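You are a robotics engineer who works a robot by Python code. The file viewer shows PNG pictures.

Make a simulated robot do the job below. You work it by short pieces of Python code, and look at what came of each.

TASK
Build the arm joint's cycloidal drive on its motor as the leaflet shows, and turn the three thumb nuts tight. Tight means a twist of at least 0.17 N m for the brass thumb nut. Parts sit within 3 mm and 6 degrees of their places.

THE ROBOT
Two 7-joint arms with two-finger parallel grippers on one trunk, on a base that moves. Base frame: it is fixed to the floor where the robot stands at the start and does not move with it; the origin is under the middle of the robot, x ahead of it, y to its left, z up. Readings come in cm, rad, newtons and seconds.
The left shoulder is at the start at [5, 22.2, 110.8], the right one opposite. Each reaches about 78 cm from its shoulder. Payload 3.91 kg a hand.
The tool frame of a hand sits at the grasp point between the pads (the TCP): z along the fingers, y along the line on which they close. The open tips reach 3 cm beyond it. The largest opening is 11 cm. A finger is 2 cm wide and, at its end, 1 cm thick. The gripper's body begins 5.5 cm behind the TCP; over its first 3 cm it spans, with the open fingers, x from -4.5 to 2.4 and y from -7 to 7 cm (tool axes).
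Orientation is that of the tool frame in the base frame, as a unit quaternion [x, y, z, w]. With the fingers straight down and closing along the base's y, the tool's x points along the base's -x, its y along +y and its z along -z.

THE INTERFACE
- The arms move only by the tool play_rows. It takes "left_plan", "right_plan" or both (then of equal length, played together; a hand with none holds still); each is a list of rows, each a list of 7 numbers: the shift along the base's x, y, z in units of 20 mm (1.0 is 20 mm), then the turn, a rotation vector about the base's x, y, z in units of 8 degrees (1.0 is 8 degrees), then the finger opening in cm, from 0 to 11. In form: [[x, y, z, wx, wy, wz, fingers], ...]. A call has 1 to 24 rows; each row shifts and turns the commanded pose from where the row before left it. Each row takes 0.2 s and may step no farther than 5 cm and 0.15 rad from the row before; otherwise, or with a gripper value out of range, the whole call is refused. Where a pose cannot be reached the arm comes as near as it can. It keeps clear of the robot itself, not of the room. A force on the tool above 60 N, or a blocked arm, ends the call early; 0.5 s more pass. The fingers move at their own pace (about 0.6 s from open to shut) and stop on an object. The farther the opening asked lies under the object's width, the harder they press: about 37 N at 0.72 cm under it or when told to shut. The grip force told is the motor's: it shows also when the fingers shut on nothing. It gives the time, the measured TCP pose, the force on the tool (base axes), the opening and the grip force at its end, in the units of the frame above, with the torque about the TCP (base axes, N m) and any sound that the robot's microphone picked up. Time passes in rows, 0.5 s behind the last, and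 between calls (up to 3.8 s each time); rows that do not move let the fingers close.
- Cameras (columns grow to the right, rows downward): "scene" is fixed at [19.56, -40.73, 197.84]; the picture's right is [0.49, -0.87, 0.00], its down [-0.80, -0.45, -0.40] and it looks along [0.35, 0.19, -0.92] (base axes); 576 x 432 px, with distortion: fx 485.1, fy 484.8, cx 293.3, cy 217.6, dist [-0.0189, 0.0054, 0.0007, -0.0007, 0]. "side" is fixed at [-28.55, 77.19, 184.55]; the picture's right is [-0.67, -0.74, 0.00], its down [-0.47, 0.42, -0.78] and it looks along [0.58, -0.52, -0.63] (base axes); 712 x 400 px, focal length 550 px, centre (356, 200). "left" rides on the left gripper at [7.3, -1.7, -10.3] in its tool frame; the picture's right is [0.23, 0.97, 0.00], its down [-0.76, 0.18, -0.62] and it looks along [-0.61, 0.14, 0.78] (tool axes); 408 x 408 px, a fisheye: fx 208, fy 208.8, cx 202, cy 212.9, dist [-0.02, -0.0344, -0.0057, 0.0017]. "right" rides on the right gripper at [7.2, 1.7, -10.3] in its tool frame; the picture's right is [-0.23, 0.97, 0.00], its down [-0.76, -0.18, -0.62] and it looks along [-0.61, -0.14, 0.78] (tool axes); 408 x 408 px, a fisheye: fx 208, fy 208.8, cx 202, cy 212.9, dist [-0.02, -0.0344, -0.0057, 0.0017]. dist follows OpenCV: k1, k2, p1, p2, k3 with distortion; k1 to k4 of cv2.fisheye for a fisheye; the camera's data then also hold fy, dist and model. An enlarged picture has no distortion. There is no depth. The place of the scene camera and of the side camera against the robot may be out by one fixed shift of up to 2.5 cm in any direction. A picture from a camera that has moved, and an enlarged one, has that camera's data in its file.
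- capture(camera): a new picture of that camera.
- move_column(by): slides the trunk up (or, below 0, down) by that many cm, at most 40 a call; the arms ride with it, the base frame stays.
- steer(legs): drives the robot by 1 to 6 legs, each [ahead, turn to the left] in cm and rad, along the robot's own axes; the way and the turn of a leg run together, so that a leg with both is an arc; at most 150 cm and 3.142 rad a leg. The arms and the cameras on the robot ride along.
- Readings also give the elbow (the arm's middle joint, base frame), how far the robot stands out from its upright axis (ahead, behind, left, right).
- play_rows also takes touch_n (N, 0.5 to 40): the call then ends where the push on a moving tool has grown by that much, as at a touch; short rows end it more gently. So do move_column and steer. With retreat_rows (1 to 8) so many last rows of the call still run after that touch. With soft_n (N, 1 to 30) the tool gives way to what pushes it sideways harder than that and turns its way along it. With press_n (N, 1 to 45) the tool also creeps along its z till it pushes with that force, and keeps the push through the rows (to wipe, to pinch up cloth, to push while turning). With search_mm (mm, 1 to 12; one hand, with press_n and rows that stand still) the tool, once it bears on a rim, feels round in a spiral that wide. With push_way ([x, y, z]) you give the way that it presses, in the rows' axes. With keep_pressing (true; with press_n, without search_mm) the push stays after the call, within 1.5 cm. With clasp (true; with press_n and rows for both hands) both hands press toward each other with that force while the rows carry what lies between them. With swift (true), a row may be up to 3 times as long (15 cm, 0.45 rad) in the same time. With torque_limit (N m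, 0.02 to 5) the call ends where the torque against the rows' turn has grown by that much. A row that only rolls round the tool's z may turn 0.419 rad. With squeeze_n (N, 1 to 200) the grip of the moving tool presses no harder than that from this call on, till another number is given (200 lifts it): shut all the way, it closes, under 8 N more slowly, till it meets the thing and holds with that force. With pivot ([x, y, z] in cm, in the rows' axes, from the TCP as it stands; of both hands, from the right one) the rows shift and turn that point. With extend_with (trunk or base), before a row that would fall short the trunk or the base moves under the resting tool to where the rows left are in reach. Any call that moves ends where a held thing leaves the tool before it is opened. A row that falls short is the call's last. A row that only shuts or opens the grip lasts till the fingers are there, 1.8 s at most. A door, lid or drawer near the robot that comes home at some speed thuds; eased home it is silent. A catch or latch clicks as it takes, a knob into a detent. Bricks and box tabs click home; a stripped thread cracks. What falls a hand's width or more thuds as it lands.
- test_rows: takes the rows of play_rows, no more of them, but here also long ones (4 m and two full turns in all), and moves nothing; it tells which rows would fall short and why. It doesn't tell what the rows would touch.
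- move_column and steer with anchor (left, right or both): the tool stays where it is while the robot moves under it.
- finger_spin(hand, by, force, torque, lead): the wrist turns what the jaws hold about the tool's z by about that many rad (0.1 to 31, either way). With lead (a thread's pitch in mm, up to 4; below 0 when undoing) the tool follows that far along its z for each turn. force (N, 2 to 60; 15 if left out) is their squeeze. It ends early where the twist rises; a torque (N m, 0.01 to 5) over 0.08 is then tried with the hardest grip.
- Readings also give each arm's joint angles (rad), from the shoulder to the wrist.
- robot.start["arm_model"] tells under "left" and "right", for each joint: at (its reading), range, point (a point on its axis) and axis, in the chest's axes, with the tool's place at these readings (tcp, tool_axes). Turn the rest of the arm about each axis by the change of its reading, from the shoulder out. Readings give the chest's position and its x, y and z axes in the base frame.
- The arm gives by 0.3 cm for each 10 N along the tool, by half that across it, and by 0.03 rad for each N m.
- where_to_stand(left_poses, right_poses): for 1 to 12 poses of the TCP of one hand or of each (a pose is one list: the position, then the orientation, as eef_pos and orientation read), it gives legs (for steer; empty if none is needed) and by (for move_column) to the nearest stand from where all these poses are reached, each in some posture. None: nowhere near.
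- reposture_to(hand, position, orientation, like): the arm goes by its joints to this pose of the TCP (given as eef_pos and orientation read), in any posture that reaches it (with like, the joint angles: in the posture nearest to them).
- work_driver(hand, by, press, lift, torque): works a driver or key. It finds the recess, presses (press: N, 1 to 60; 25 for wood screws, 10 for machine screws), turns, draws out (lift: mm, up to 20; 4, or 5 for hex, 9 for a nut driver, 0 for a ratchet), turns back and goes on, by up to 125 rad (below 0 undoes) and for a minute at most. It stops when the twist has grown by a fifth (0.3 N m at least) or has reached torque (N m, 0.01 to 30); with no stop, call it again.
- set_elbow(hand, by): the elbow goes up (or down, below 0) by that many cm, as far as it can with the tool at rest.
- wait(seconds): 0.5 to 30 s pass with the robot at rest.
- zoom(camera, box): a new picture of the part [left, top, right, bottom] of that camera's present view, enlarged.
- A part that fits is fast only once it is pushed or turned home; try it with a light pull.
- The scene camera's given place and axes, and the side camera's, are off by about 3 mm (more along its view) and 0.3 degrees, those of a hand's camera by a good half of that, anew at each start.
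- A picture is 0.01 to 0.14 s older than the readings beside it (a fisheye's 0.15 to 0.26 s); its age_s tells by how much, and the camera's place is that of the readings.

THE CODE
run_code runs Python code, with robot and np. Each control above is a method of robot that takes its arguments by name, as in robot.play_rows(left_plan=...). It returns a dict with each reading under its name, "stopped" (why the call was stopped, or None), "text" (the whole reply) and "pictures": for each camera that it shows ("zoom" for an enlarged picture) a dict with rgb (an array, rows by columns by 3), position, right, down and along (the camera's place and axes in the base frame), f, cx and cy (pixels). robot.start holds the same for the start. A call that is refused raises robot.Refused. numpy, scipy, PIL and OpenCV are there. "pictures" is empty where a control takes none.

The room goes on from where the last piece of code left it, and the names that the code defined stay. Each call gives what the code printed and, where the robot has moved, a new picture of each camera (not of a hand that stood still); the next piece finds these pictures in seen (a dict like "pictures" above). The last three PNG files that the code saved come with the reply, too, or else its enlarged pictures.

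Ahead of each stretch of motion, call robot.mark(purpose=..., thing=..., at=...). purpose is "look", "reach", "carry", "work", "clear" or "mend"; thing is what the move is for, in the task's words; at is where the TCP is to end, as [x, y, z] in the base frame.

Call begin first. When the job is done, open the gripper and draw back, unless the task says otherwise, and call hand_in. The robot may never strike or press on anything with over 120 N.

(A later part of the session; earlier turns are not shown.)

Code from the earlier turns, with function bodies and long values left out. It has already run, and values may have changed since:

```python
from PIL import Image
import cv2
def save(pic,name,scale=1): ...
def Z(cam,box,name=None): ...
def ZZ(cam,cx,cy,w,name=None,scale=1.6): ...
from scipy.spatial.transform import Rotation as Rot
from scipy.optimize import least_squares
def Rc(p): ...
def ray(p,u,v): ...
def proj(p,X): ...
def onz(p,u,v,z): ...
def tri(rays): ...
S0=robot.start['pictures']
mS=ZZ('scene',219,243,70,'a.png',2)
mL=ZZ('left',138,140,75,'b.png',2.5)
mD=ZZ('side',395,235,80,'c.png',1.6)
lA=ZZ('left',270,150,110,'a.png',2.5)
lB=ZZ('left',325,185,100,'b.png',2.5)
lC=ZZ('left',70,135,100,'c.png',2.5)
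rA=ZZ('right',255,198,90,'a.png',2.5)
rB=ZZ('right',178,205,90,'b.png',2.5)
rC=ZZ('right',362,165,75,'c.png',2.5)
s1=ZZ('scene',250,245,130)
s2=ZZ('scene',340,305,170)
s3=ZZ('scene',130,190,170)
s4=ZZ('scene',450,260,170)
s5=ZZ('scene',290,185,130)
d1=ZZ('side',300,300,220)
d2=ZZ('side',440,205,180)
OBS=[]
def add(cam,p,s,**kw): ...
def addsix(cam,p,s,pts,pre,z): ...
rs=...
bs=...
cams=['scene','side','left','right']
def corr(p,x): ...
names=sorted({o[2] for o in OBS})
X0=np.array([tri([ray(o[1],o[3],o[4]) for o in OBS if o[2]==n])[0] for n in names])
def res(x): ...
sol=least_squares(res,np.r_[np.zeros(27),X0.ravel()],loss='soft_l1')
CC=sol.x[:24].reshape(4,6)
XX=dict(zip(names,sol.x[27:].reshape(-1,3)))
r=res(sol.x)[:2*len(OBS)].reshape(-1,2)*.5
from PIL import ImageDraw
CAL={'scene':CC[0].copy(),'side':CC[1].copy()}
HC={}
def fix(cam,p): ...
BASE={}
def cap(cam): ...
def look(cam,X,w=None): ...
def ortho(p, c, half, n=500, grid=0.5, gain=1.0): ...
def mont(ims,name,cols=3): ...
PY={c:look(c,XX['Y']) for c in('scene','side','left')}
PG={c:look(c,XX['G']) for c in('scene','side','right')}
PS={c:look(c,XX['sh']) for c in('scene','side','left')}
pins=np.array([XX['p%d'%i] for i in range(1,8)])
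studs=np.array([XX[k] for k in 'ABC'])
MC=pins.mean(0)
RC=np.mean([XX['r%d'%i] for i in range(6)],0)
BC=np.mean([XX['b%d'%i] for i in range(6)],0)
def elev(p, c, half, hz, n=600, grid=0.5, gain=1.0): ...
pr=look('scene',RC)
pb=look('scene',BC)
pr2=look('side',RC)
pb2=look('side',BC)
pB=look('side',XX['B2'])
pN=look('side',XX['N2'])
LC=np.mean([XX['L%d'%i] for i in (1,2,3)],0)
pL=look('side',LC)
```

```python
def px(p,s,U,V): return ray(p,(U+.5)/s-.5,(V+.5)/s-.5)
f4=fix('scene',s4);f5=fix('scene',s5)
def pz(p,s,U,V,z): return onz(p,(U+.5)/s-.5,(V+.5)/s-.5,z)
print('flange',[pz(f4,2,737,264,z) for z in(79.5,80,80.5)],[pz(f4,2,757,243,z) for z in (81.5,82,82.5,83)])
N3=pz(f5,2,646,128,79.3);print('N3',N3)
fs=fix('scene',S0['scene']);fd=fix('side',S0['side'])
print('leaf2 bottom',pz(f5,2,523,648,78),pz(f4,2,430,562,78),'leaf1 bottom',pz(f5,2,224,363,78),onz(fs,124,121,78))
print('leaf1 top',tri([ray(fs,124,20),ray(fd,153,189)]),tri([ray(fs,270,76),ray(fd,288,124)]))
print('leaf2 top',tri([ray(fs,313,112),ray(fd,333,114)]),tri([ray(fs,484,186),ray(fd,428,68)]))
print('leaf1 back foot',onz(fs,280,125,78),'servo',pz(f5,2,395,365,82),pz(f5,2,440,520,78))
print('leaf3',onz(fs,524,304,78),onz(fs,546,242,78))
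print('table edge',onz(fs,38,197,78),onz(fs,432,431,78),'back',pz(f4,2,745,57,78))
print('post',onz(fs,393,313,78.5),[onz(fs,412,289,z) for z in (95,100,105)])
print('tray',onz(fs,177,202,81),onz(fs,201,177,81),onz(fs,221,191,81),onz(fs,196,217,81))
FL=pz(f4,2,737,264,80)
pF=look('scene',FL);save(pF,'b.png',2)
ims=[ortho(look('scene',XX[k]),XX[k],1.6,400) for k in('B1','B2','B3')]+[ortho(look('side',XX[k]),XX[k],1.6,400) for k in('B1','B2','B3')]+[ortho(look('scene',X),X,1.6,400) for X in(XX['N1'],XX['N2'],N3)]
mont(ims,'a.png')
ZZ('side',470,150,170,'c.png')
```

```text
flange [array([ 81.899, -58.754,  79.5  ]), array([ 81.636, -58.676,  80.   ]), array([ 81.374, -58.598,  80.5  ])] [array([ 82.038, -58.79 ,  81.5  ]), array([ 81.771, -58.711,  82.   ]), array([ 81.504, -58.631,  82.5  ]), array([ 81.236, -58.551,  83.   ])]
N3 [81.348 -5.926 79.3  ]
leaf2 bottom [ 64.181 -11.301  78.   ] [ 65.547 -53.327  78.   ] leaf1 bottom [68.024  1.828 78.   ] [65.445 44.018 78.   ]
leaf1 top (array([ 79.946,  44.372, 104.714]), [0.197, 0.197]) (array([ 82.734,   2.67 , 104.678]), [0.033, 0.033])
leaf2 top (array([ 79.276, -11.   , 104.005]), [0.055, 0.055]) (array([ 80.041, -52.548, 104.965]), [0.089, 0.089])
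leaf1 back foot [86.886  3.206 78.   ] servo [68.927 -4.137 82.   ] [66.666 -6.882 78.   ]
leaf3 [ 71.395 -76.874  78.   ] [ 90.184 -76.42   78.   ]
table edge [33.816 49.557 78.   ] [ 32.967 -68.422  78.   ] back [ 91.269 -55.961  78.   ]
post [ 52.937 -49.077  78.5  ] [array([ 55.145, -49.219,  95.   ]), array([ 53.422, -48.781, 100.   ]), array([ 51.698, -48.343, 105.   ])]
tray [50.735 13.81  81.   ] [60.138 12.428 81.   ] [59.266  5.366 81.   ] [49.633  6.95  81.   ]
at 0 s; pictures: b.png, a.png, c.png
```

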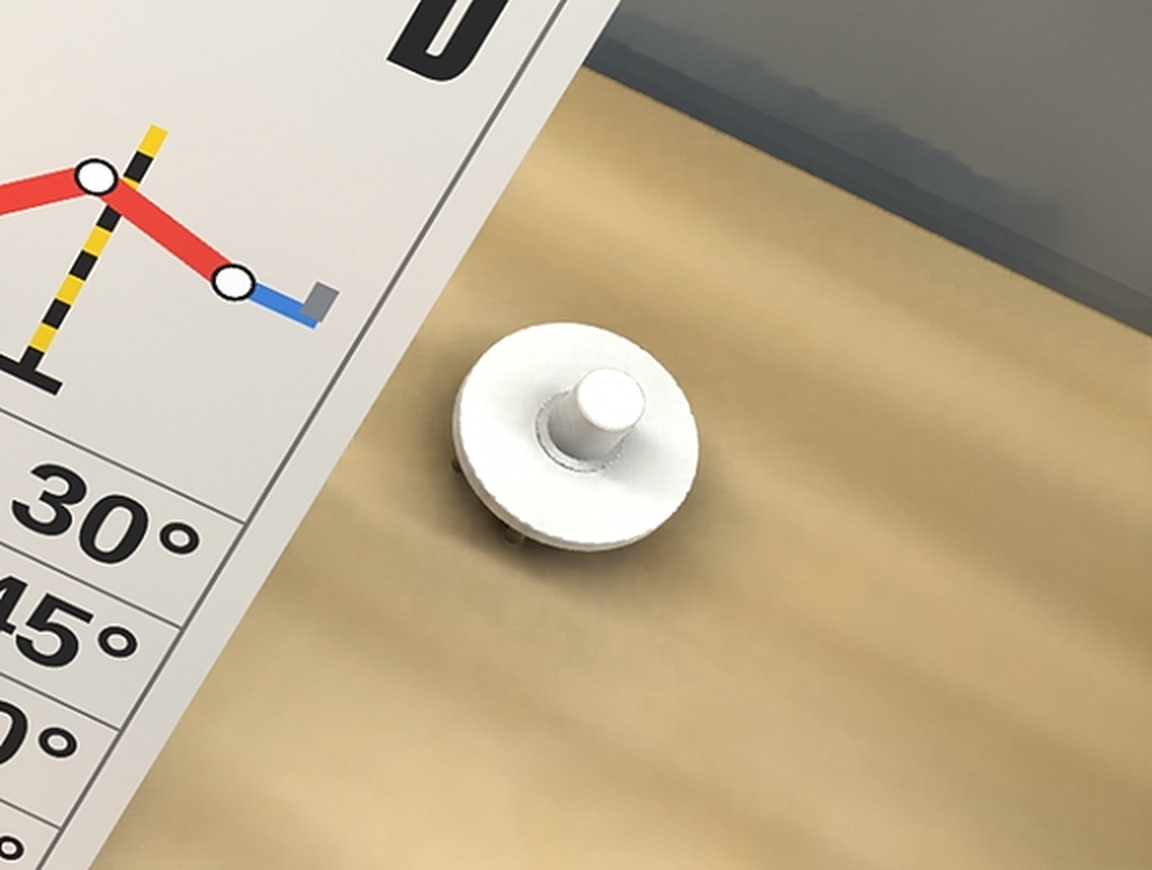

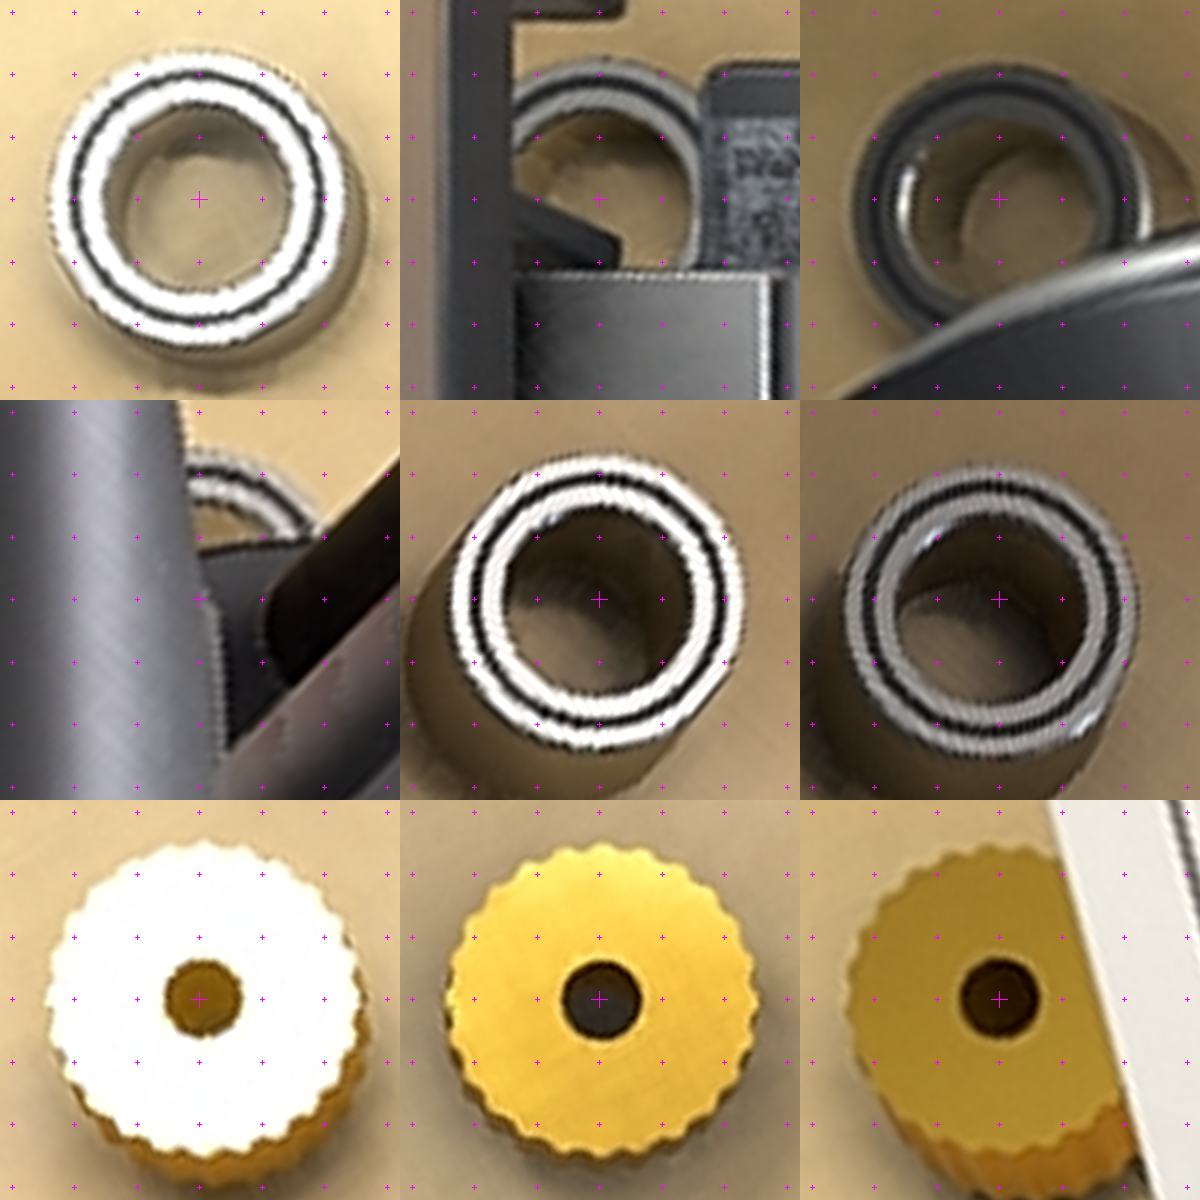

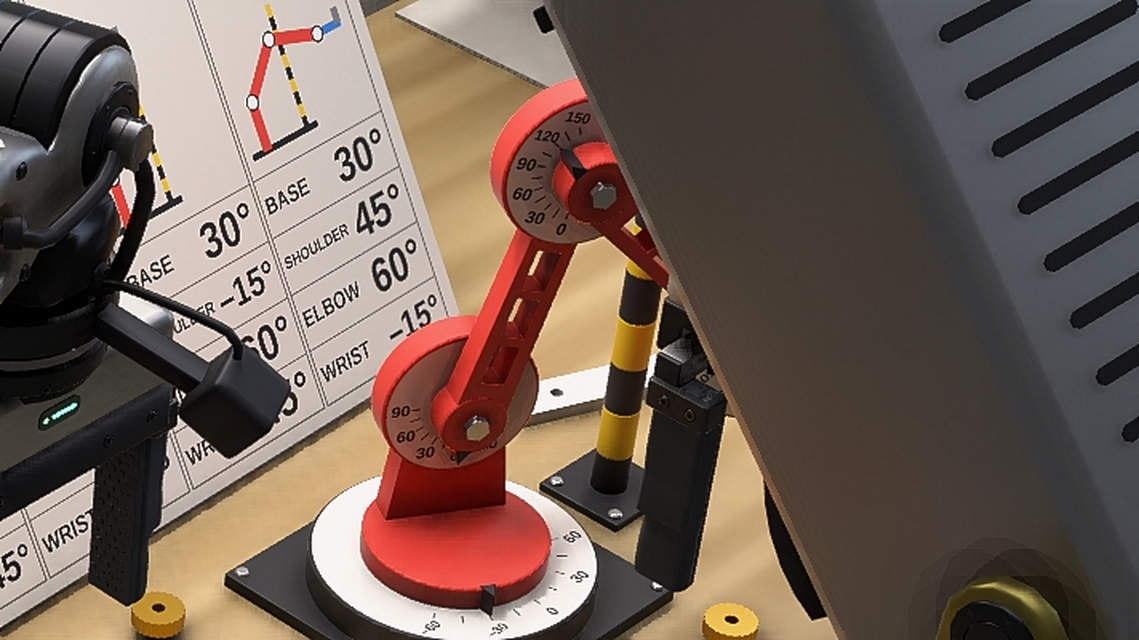

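```python
c6=fix('side',ZZ('side',470,150,170));f2=fix('scene',s2)
print('sh',tri([px(f2,2,638,275),px(c6,1.6,476,428)]),'el',tri([px(f2,2,695,290),px(c6,1.6,603,196)]))
def quat(yaw,lean=0,leandir=0):
    # yaw (deg): turn about z from the start orientation (camera toward -x, closing along y); lean: tips go toward azimuth leandir
    R=Rot.from_euler('z',yaw,degrees=True)*Rot.from_quat([0,1,0,0])
    if lean:
        a=np.radians(leandir);R=Rot.from_rotvec(np.radians(lean)*np.array([np.sin(a),-np.cos(a),0]))*R
    return R
def P(p,R):return [float(a) for a in p]+[float(a) for a in R.as_quat()]
for nm,kw in dict(fl=dict(right_poses=[P([81.6,-58.7,84],quat(90))]),fl0=dict(right_poses=[P([81.6,-58.7,84],quat(0))]),n3l=dict(left_poses=[P([81.3,-5.9,81.5],quat(-90))]),n3r=dict(right_poses=[P([81.3,-5.9,81.5],quat(0))]),
   b3=dict(left_poses=[P([60.4,44,81.2],quat(0))]),
   both=dict(right_poses=[P([81.6,-58.7,84],quat(90)),P([46,-3,90],quat(0))],left_poses=[P([81.3,-5.9,81.5],quat(-90)),P([60.4,44,81.2],quat(0)),P([46,-3,90],quat(0))])).items():
    try:
        r=robot.where_to_stand(**kw);print(nm,r['text'] if r else r)
    except Exception as e: print(nm,e)
ZZ('side',540,290,330,'a.png');ZZ('scene',130,340,260,'b.png',2);ZZ('right',240,50,130,'c.png',2)
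```

```text
sh (array([ 51.945, -36.318,  87.957]), [0.04, 0.04]) el (array([ 48.611, -38.477, 100.943]), [0.008, 0.008])
fl legs: [[0.0, -1.19], [40.39, 0.0], [0.0, 1.714]]
by: -10.0
fl0 legs: [[0.0, -1.19], [40.39, 0.0], [0.0, 1.714]]
by: -10.0
n3l legs: [[15.0, 0.0], [0.0, -1.571]]
by: 0.0
n3r legs: [[15.0, 0.0], [0.0, 1.571]]
by: 0.0
b3 legs: [[15.0, 0.0]]
by: 0.0
both legs: None
by: None
Traceback (most recent call last):
  File "code13", line 17, in <module>
    ZZ('side',540,290,330,'a.png');ZZ('scene',130,340,260,'b.png',2);ZZ('right',240,50,130,'c.png',2)
                                   ~~^^^^^^^^^^^^^^^^^^^^^^^^^^^^^^^
  File "code2", line 4, in ZZ
    p=Z(cam,[cx-w/2,cy-w*asp/2,cx+w/2,cy+w*asp/2])
  File "code1", line 9, in Z
    r=robot.zoom(camera=cam,box=box)
Refused: 437.5 is not a number from 0 to 432
at 0 s; pictures: scene, side, a.png
```

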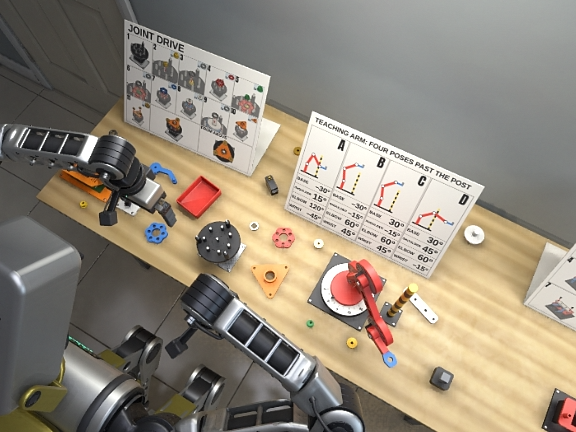

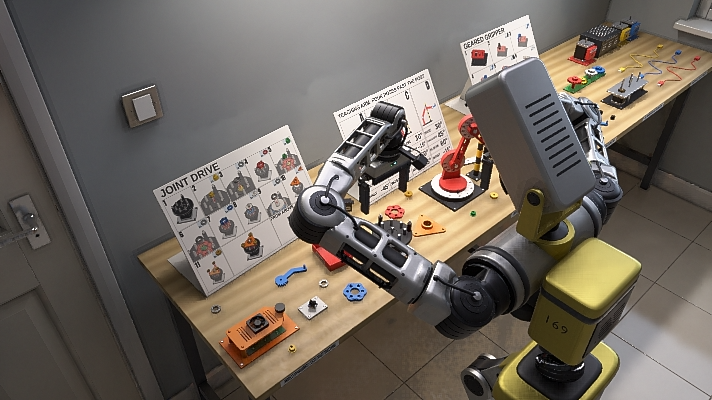

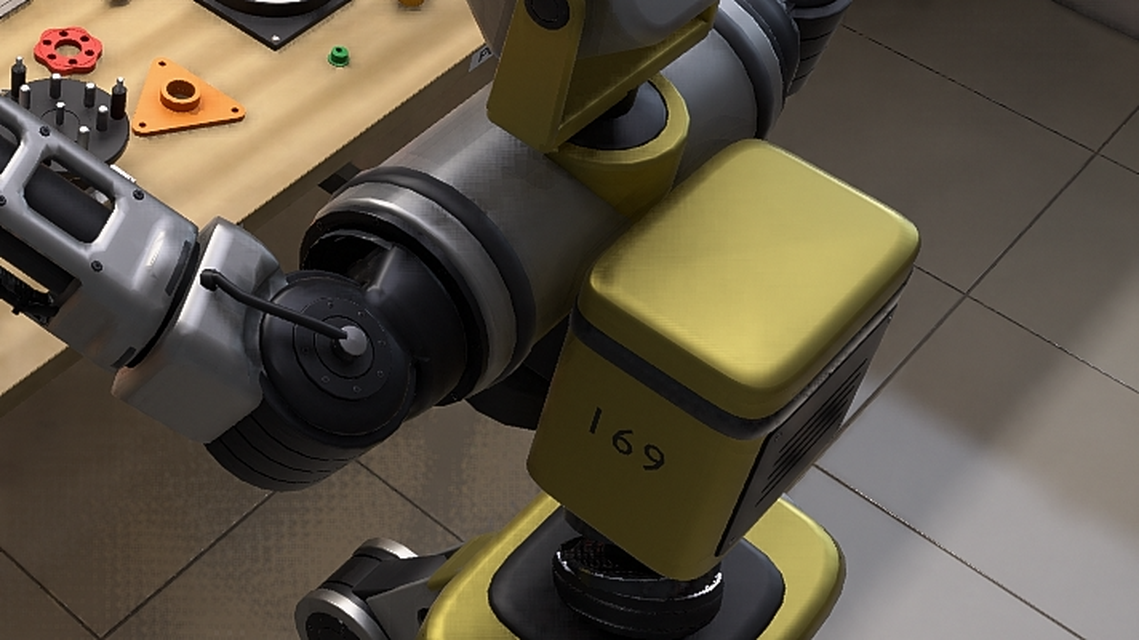

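```python
k1=fix('scene',ZZ('scene',130,330,260,'a.png',2));k2=fix('right',ZZ('right',240,70,130,'b.png',2));k3=fix('side',ZZ('side',385,150,130,'c.png',1.6))
```

```text
at 0 s; pictures: a.png, b.png, c.png
```

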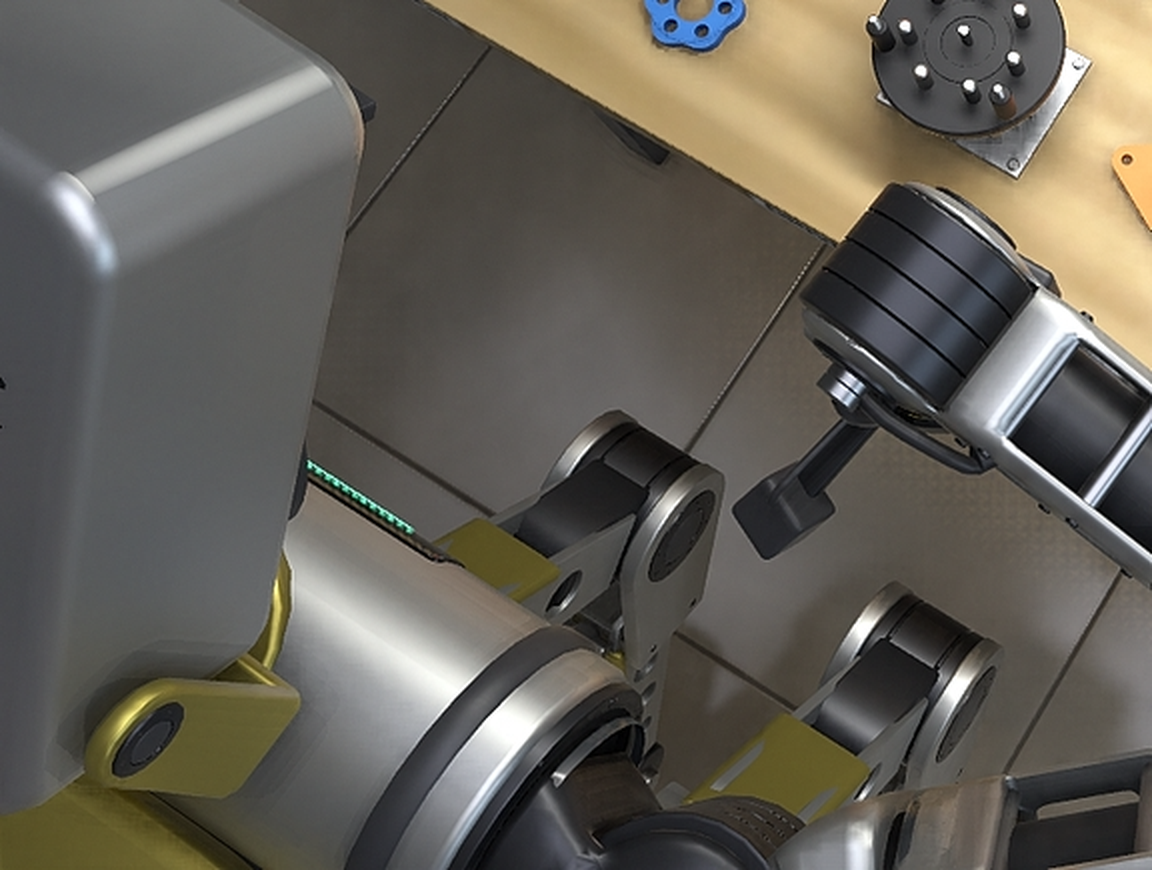

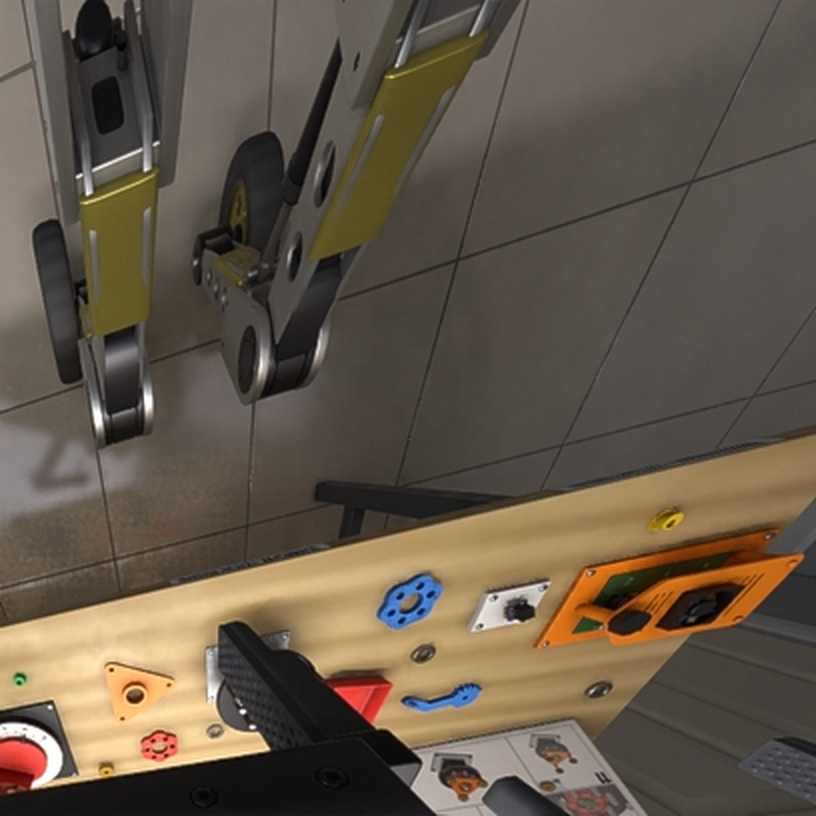

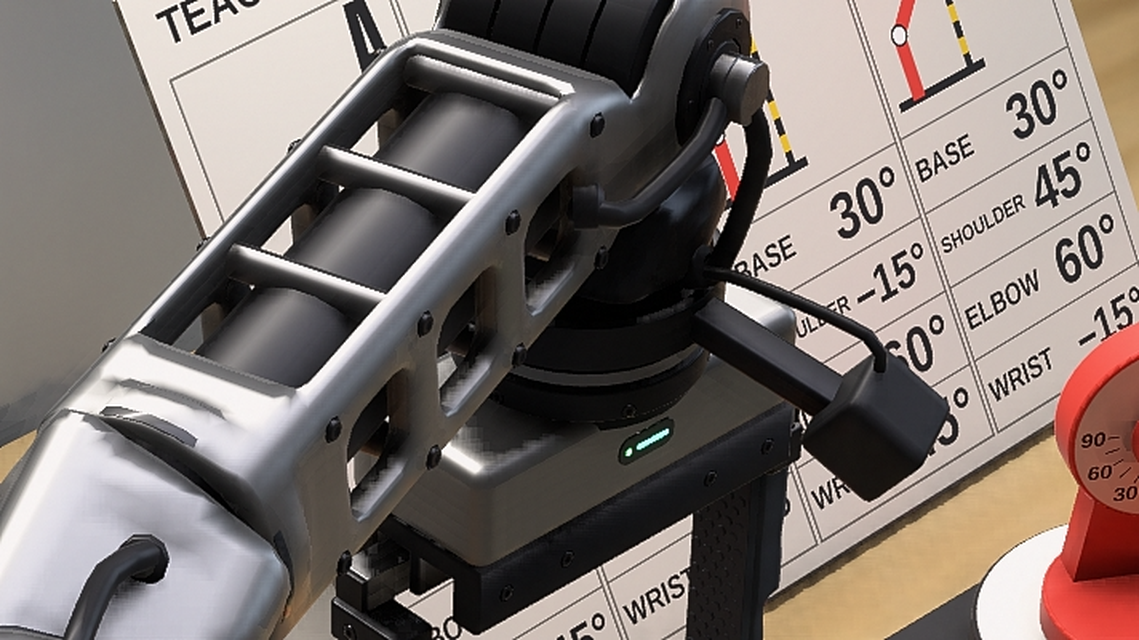

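```python
import time
ST=dict(robot.start)
def upd(r):
    for k,v in r.items():
        if k!='pictures': ST[k]=v
    return r
def pose(h): return np.array(ST[h+'_eef_pos'],float),Rot.from_quat(ST[h+'_orientation'])
def yawof(R): 
    x=R.apply([1,0,0]);return np.degrees(np.arctan2(-x[1],-x[0]))
CMD={h:[pose(h)[0],pose(h)[1],11.0] for h in('left','right')}
def sync(h): CMD[h][0],CMD[h][1]=pose(h)
def path(h,wps,v=4.0,w=0.14,n=None,smooth=2):
    # wps: (pos, R or None, grip or None); gives a list of poses, corners rounded, eased at both ends
    Ps=[CMD[h][0]];Rs=[CMD[h][1]];G=[CMD[h][2]]
    for p,R,g in wps:
        Ps.append(np.array(p,float) if p is not None else Ps[-1]);Rs.append(R if R is not None else Rs[-1]);G.append(g if g is not None else G[-1])
    L=[max(np.linalg.norm(Ps[i+1]-Ps[i])/v,(Rs[i+1]*Rs[i].inv()).magnitude()/w,1e-3) for i in range(len(wps))]
    T=np.r_[0,np.cumsum(L)]
    N=n or int(np.ceil(T[-1]))+(1 if T[-1]<3 else 2)
    wt=np.ones(N)
    if N>=5: wt[0]=.5;wt[-1]=.3;wt[-2]=.7
    elif N>=2: wt[-1]=.5;wt[0]=.75 if N>2 else 1
    s=np.cumsum(wt)/wt.sum()*T[-1];out=[]
    for t in s:
        i=min(np.searchsorted(T,t,side='right')-1,len(L)-1);a=min((t-T[i])/L[i],1)
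        out.append([Ps[i]+(Ps[i+1]-Ps[i])*a,Rot.from_rotvec((Rs[i+1]*Rs[i].inv()).as_rotvec()*a)*Rs[i],G[i]+(G[i+1]-G[i])*a])
    for _ in range(smooth if len(wps)>1 else 0):
        Q=[Ps[0]]+[o[0] for o in out]
        for j in range(len(out)-1): out[j][0]=.15*Q[j]+.7*Q[j+1]+.15*Q[j+2]
    return out
def rows(h,out):
    p,R=CMD[h][0],CMD[h][1];rs=[]
    for q,S,g in out:
        rs.append([float(a) for a in np.r_[(q-p)/2,np.degrees((S*R.inv()).as_rotvec())/8,min(max(g,0),11)]]);p,R=q,S
    return rs
def rep(h):
    p,R=pose(h);e=np.degrees((R*CMD[h][1].inv()).as_rotvec())
    print(h,'t=%.1f'%ST['clock'],'pos',p,'err',p-CMD[h][0],'yaw %.1f'%yawof(R),'rerr',e.round(2),'F',ST[h+'_force'],'M',ST[h+'_moment'],'w',ST[h+'_gripper_width'],ST[h+'_finger_force'],'\n   q',ST[h+'_joint angles'],'elb',ST[h+'_elbow'],'chest',ST['chest position'])
def play(outs,**kw):
    N=max(len(o) for o in outs.values())
    for h in outs: outs[h]=outs[h]+[outs[h][-1]]*(N-len(outs[h]))
    k=int(np.ceil(N/24));m=int(np.ceil(N/k))
    for i in range(0,N,m):
        r=upd(robot.play_rows(**{h+'_plan':rows(h,o[i:i+m]) for h,o in outs.items()},**kw))
        for h,o in outs.items(): CMD[h]=list(o[i:i+m][-1])
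        if r['stopped'] or kw.get('press_n'): break
    for h in outs: rep(h)
    extra=[l for l in r['text'].split('\n') if not l.startswith(('left_','right_','clock','chest','trunk','robot x','stands'))]
    print('stopped:',r['stopped'],extra)
    if r['stopped'] or kw.get('press_n'):
        for h in outs: sync(h)
    return r
def go(h,wps,v=4.0,w=0.14,n=None,**kw): return play({h:path(h,wps,v,w,n)},**kw)
def test(h,wps):
    out=[];p,R,g=CMD[h]
    for a,b,c in wps:
        p=np.array(a,float) if a is not None else p;R=b if b is not None else R;out.append([p,R,g])
    print(robot.test_rows(**{h+'_plan':rows(h,out)})['text'])
def grip(h,g,**kw):
    return play({h:[[CMD[h][0],CMD[h][1],g]]},**kw)
def mark(purpose,thing,at): robot.mark(purpose=purpose,thing=thing,at=[float(round(a,2)) for a in at])
YC=np.array([38.25,36.93,78.93])
for y in(0,15,30):
    test('left',[([38.25,36.93,88],quat(y),3),([38.25,36.93,81.3],None,3),([38.25,36.93,92],None,3),([46,-3.3,94],quat(y+90),3),([46,-3.3,88],None,3)])
```

```text
every row is in reach
every row is in reach
every row is in reach
at 0 s; pictures: scene, side
```

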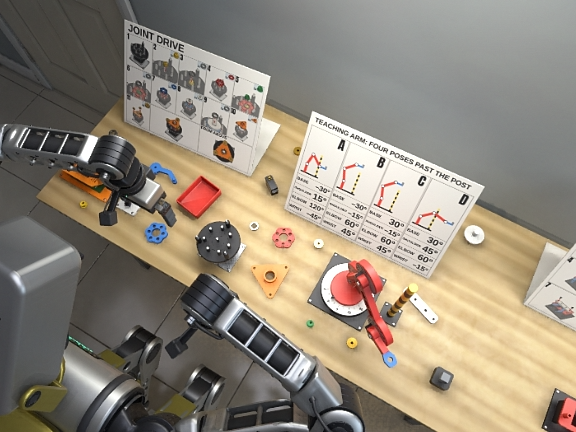

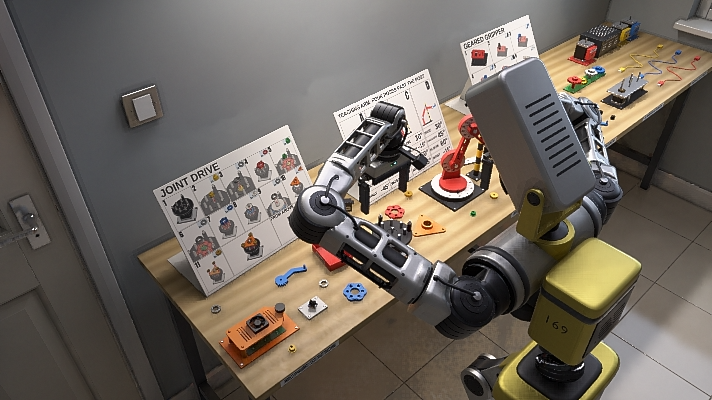

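```python
mark('reach','yellow cam',[38.25,36.93,81.3])
r=go('left',[([38.25,33,94],quat(0),4),([38.25,36.93,89],None,3.2),([38.25,36.93,84.5],None,3.2)])
print(r['text'])
pY1=look('left',YC);save(pY1,'a.png',2)
mont([ortho(pY1,YC,1.3,500),ortho(look('side',YC),YC,1.3,500),ortho(look('scene',YC),YC,1.3,500)],'b.png')
```

```text
left t=3.0 pos [38.11 36.82 84.06] err [-0.14 -0.11 -0.44] yaw -0.1 rerr [-0.11  0.   -0.11] F [-0.6, 1.2, -1.3] M [0.04, -0.03, 0.03] w 3.17 0.2 
   q [1.553, 1.332, -1.827, 1.908, -1.665, 1.312, -2.555] elb [13.99, 50.83, 110.56] chest [-0.03, -0.05, 111.32]
stopped: None ["left joints allow a turn about the tool's z of: [0.349, -5.411]"]
clock: 3.0
left_eef_pos: [38.11, 36.82, 84.06]
left_orientation: [0.001, 1.0, -0.001, 0.0]
left_force: [-0.6, 1.2, -1.3]
left_moment: [0.04, -0.03, 0.03]
left_gripper_width: 3.17
left_finger_force: 0.2
left_joint angles: [1.553, 1.332, -1.827, 1.908, -1.665, 1.312, -2.555]
left_elbow: [13.99, 50.83, 110.56]
right_eef_pos: [27.35, -20.36, 107.96]
right_orientation: [0.0, 1.0, 0.0, 0.0]
right_force: [-0.1, 0.0, 0.6]
right_moment: [0.0, 0.01, -0.05]
right_gripper_width: 10.99
right_finger_force: 0.1
right_joint angles: [1.665, 0.97, -0.991, 2.307, -1.054, 2.0, -1.674]
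right_elbow: [22.97, -45.74, 113.84]
left joints allow a turn about the tool's z of: [0.349, -5.411]
trunk travel left (down, up): [-35.0, 13.2]
robot x, y, heading: [-0.42, -0.41, -0.001]
stands out: [42.9, 29.3, 57.0, 52.6]
chest position: [-0.03, -0.05, 111.32]
chest axes: [[1.0, 0.0, 0.0], [0.0, 1.0, 0.0], [0.0, 0.0, 1.0]]
at 3 s; pictures: scene, left, side, a.png, b.png
```

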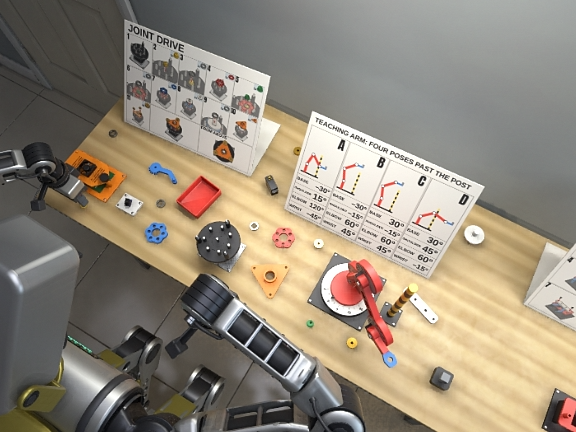

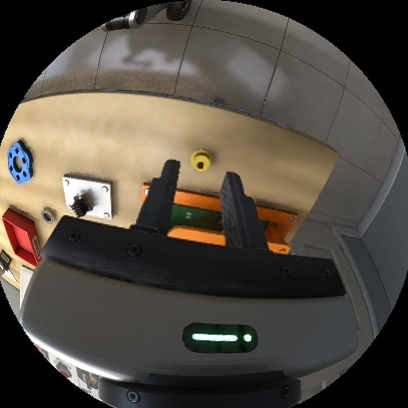

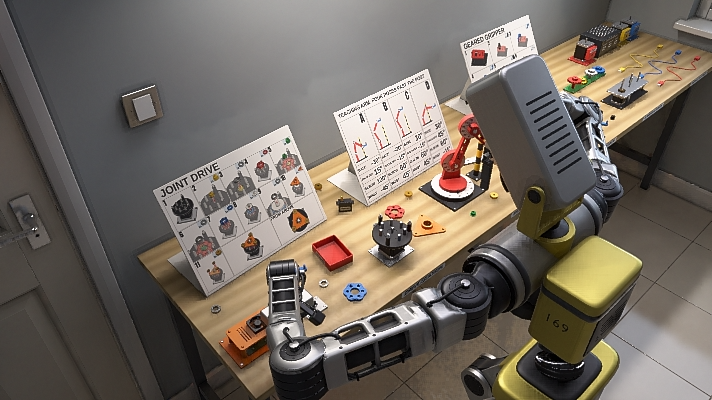

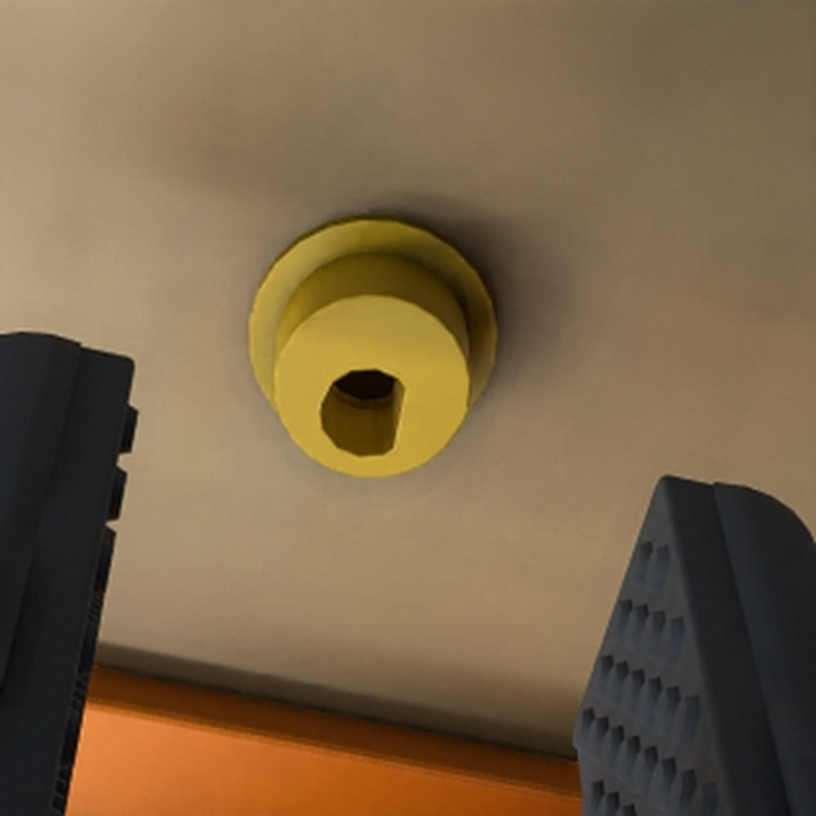

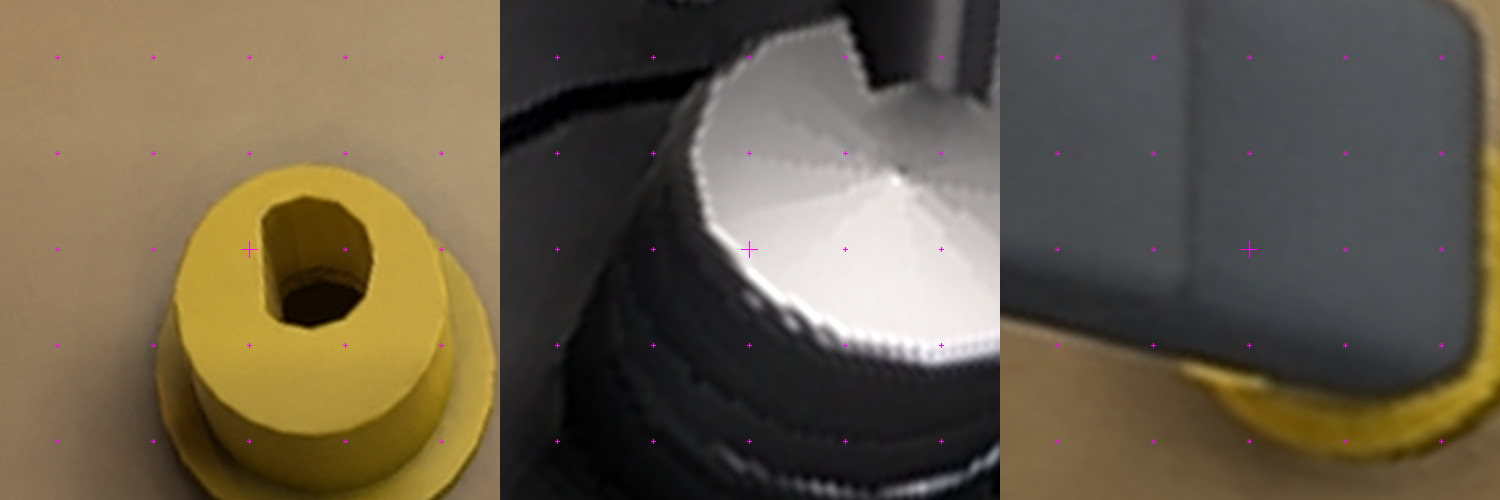

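```python
cap('left');print({a:b for a,b in BASE['left'].items() if a!='rgb'})
print(pY1['raw']['position'],seen['left']['position'])
def marks(p,name,keys,s=2):
    im=Image.fromarray(np.asarray(p['rgb']).astype(np.uint8));im=im.resize((im.width*s,im.height*s),Image.LANCZOS);d=ImageDraw.Draw(im)
    for k in keys:
        u,v=(proj(p,XX[k])[0]+.5)*s-.5
        d.line([u-4,v,u+4,v],fill=(255,0,255));d.line([u,v-4,u,v+4],fill=(255,0,255));d.text((u+6,v+6),k,fill=(255,0,255))
    im.save(name)
e1=look('left',[44.4,25.9,78.8]);marks(e1,'a.png',['W1','W2','W3','W4'])
e2=look('left',BC,50);marks(e2,'b.png',['b%d'%i for i in range(6)]+['B2'])
e3=look('left',[42.2,40,78.7],175);marks(e3,'c.png',['O1','O2','Y'],3)
```

```text
{'position': array([30.88, 35.09, 94.48]), 'right': array([-0.226,  0.974, -0.002]), 'down': array([0.762, 0.178, 0.623]), 'along': array([ 0.607,  0.139, -0.783]), 'f': 208.0, 'cx': 202.0, 'cy': 212.9, 'fy': 208.8, 'dist': array([-0.02 , -0.034, -0.006,  0.002]), 'model': 'fisheye', 'age_s': 0.21}
[30.88 35.09 94.48] [30.88 35.09 94.48]
at 3 s; pictures: a.png, b.png, c.png
```

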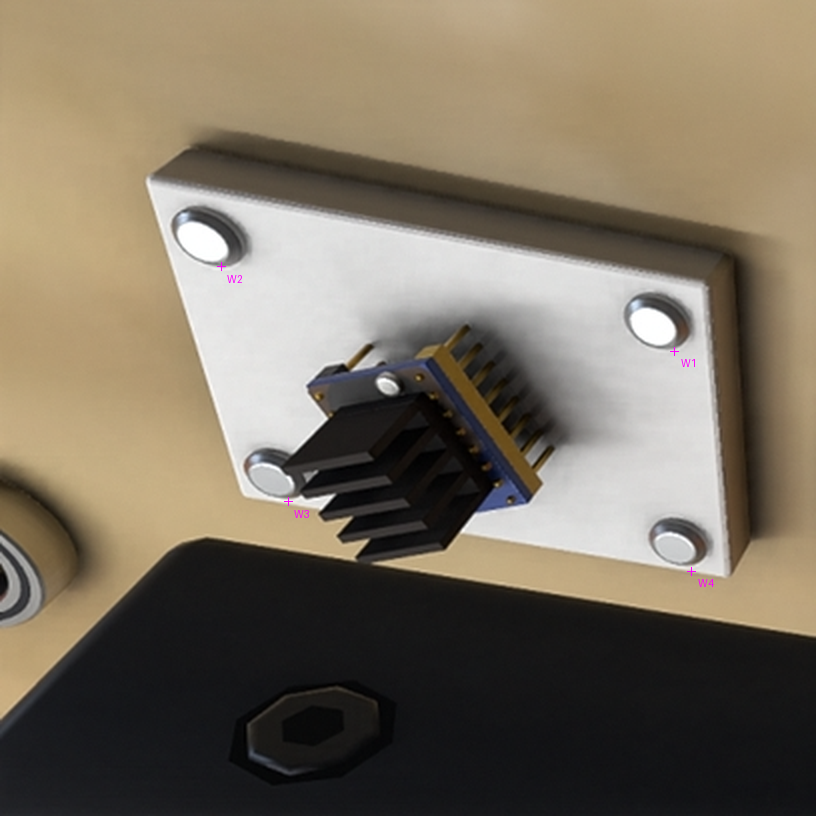

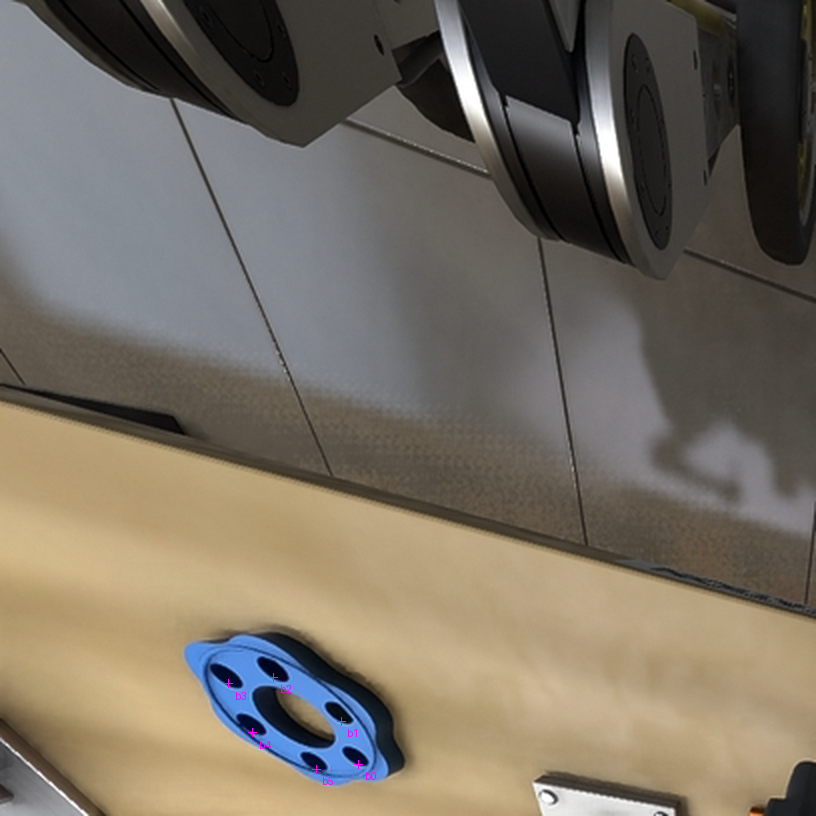

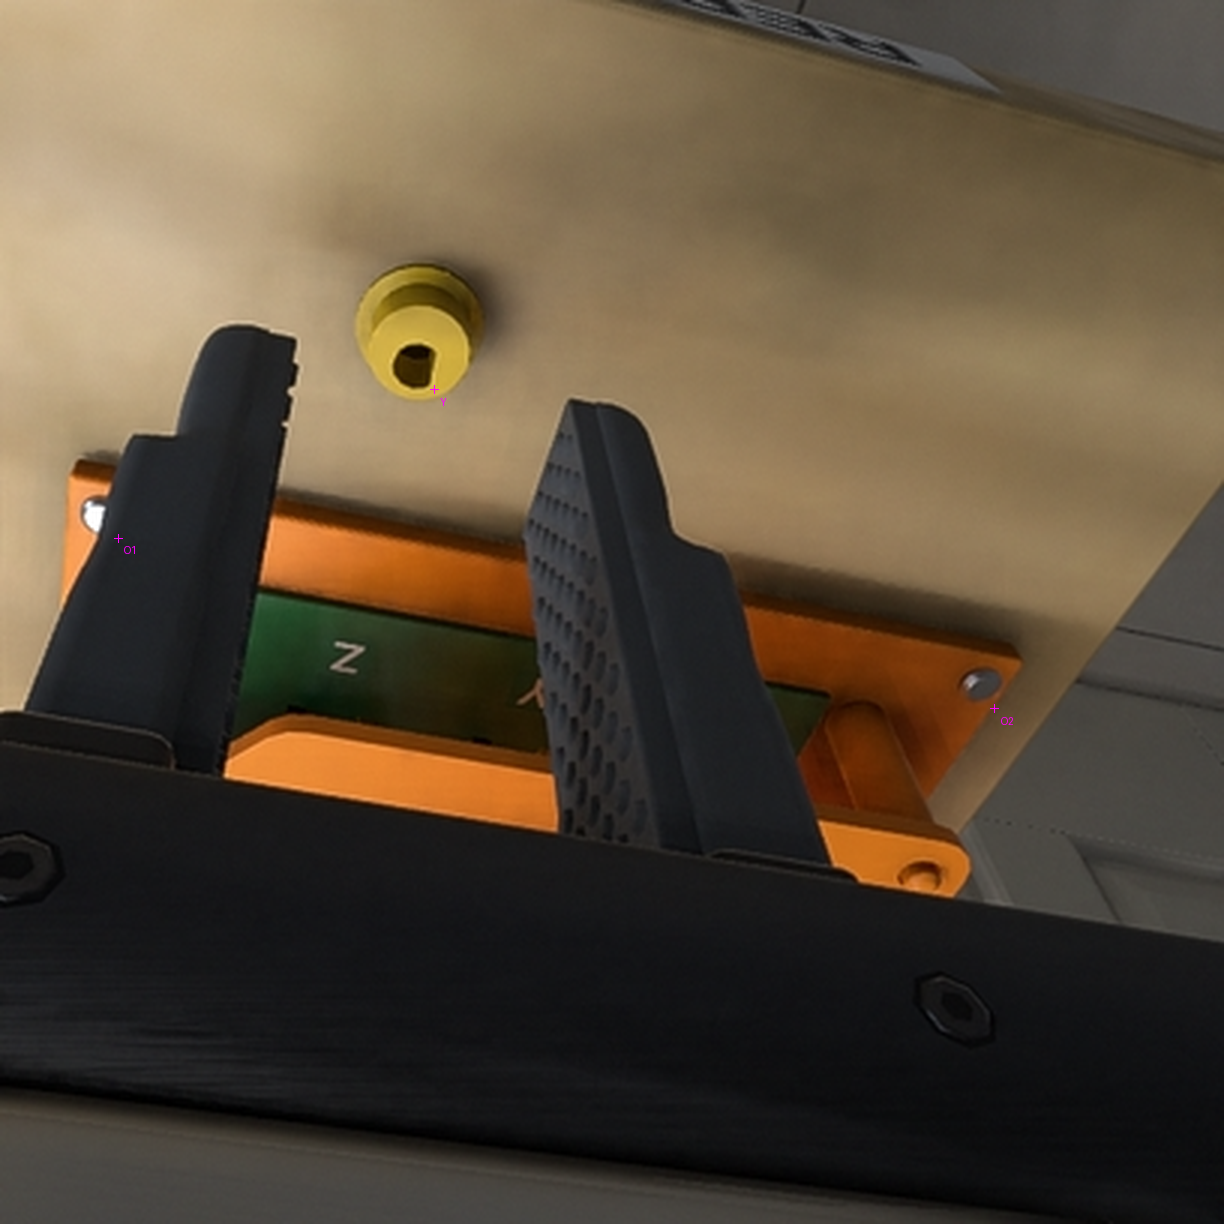

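```python
add('left',e1['raw'],2,W2=(202,240),W1=(652,324),W3=(270,477),W4=(677,546))
add('left',e2['raw'],2,b3=(226,676),b2=(273,669),b1=(339,713),b0=(355,756),b5=(313,762),b4=(250,725))
add('left',e3['raw'],3,O2=(983,686))
add('left',pY1['raw'],2,Y=(363,412))
from scipy.sparse import lil_matrix
def bundle(sv=0.04,sr=0.05,show=1.0,extra=None):
    global XX,VIEW
    names=sorted({o[2] for o in OBS})
    vid=lambda o:(o[0],tuple(np.round(o[1]['position'],2))) 
    views=sorted({vid(o) for o in OBS if o[0] in('left','right')})
    X0=np.array([XX[n] if n in XX else tri([ray(fix(o[0],o[1]),o[3],o[4]) for o in OBS if o[2]==n])[0] for n in names])
    ci=np.array([cams.index(o[0]) for o in OBS]);vi=np.array([views.index(vid(o)) if o[0] in('left','right') else -1 for o in OBS]);xi=np.array([names.index(o[2]) for o in OBS])
    RR=np.array([Rc(o[1]) for o in OBS]);PP=np.array([o[1]['position'] for o in OBS],float)
    ff=np.array([o[1]['f'] for o in OBS]);uv=np.array([[o[3]-o[1]['cx'],o[4]-o[1]['cy']] for o in OBS])
    nv=len(views);hand=ci>=2
    def res(x):
        C=x[:24].reshape(4,6);sh=x[24:27];V=np.r_[x[27:27+6*nv].reshape(-1,6),np.zeros((1,6))];X=x[27+6*nv:].reshape(-1,3)
        c=C[ci].copy()
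        c[hand,:3]=np.einsum('nji,nj->ni',RR[hand],c[hand,:3]);c[hand,3:]=np.einsum('nji,nj->ni',RR[hand],c[hand,3:])
        c+=V[vi]
        q=np.einsum('nij,nj->ni',RR,Rot.from_rotvec(-c[:,3:]).apply(X[xi]-PP-c[:,:3]))
        r=[((q[:,:2]/q[:,2:]*ff[:,None]-uv)/0.5).ravel()]
        for i in range(4):
            if i<2: r+=[(C[i,:3]-sh)/0.3,C[i,3:]/np.radians(.3)]
            else: r+=[C[i,:3]/0.17,C[i,3:]/np.radians(.2)]
        r+=[sh/1.5,V[:-1,:3].ravel()/sv,V[:-1,3:].ravel()/np.radians(sr)]
        if extra: r+=[extra(C,dict(zip(names,X)))]
        return np.concatenate(r)
    sol=least_squares(res,np.r_[CAL['scene'],CAL['side'],HC['left'],HC['right'],np.zeros(3+6*nv),X0.ravel()],loss='soft_l1',f_scale=2,x_scale='jac')
    C=sol.x[:24].reshape(4,6);CAL['scene'],CAL['side'],HC['left'],HC['right']=[c.copy() for c in C]
    XX=dict(zip(names,sol.x[27+6*nv:].reshape(-1,3)));VIEW=dict(zip(views,sol.x[27:27+6*nv].reshape(-1,6)))
    print(np.c_[C[:,:3],np.degrees(C[:,3:])]);r=res(sol.x)[:2*len(OBS)].reshape(-1,2)*.5;print('rms',r.std(),'cost',sol.cost)
    for k,v in VIEW.items():print(k[0],np.array(k[1]),v[:3],np.degrees(v[3:]))
    for o,e in zip(OBS,r):
        if np.abs(e).max()>show: print(o[0],o[2],e)
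bundle()
for k in('Y','G','sh','B1','B2','B3','W1','b0','r0','p1','N1','N2'):print(k,XX[k])
```

```text
[[ 0.136  0.987  0.632 -0.4    0.685  0.54 ]
 [-0.018  0.808  0.432 -0.463  0.204  0.127]
 [-0.048 -0.011  0.049  0.09  -0.082 -0.34 ]
 [ 0.022 -0.008 -0.057 -0.135 -0.335 -0.124]]
rms 0.24873909877086797 cost 48.79914931363898
left [30.88 35.09 94.48] [0.029 0.045 0.053] [-0.005 -0.016 -0.008]
left [ 32.66   5.29 118.49] [-0.026 -0.049 -0.057] [-0.01   0.018  0.017]
right [ 20.16 -18.77 118.37] [-0.002  0.002  0.002] [-0.019 -0.004 -0.004]
right W3 [0.335 1.001]
Y [38.301 36.598 78.713]
G [ 40.674 -32.665  79.157]
sh [45.867 -3.292 86.749]
B1 [55.615 -7.205 78.661]
B2 [48.759 18.425 78.468]
B3 [60.162 43.664 78.346]
W1 [42.592 27.985 78.696]
b0 [42.445 15.843 78.628]
r0 [ 58.427 -14.734  78.813]
p1 [49.096 -2.574 86.809]
N1 [ 59.524 -24.517  79.452]
N2 [ 41.293 -43.597  79.558]
at 3 s; pictures: none, as the robot has not moved
```

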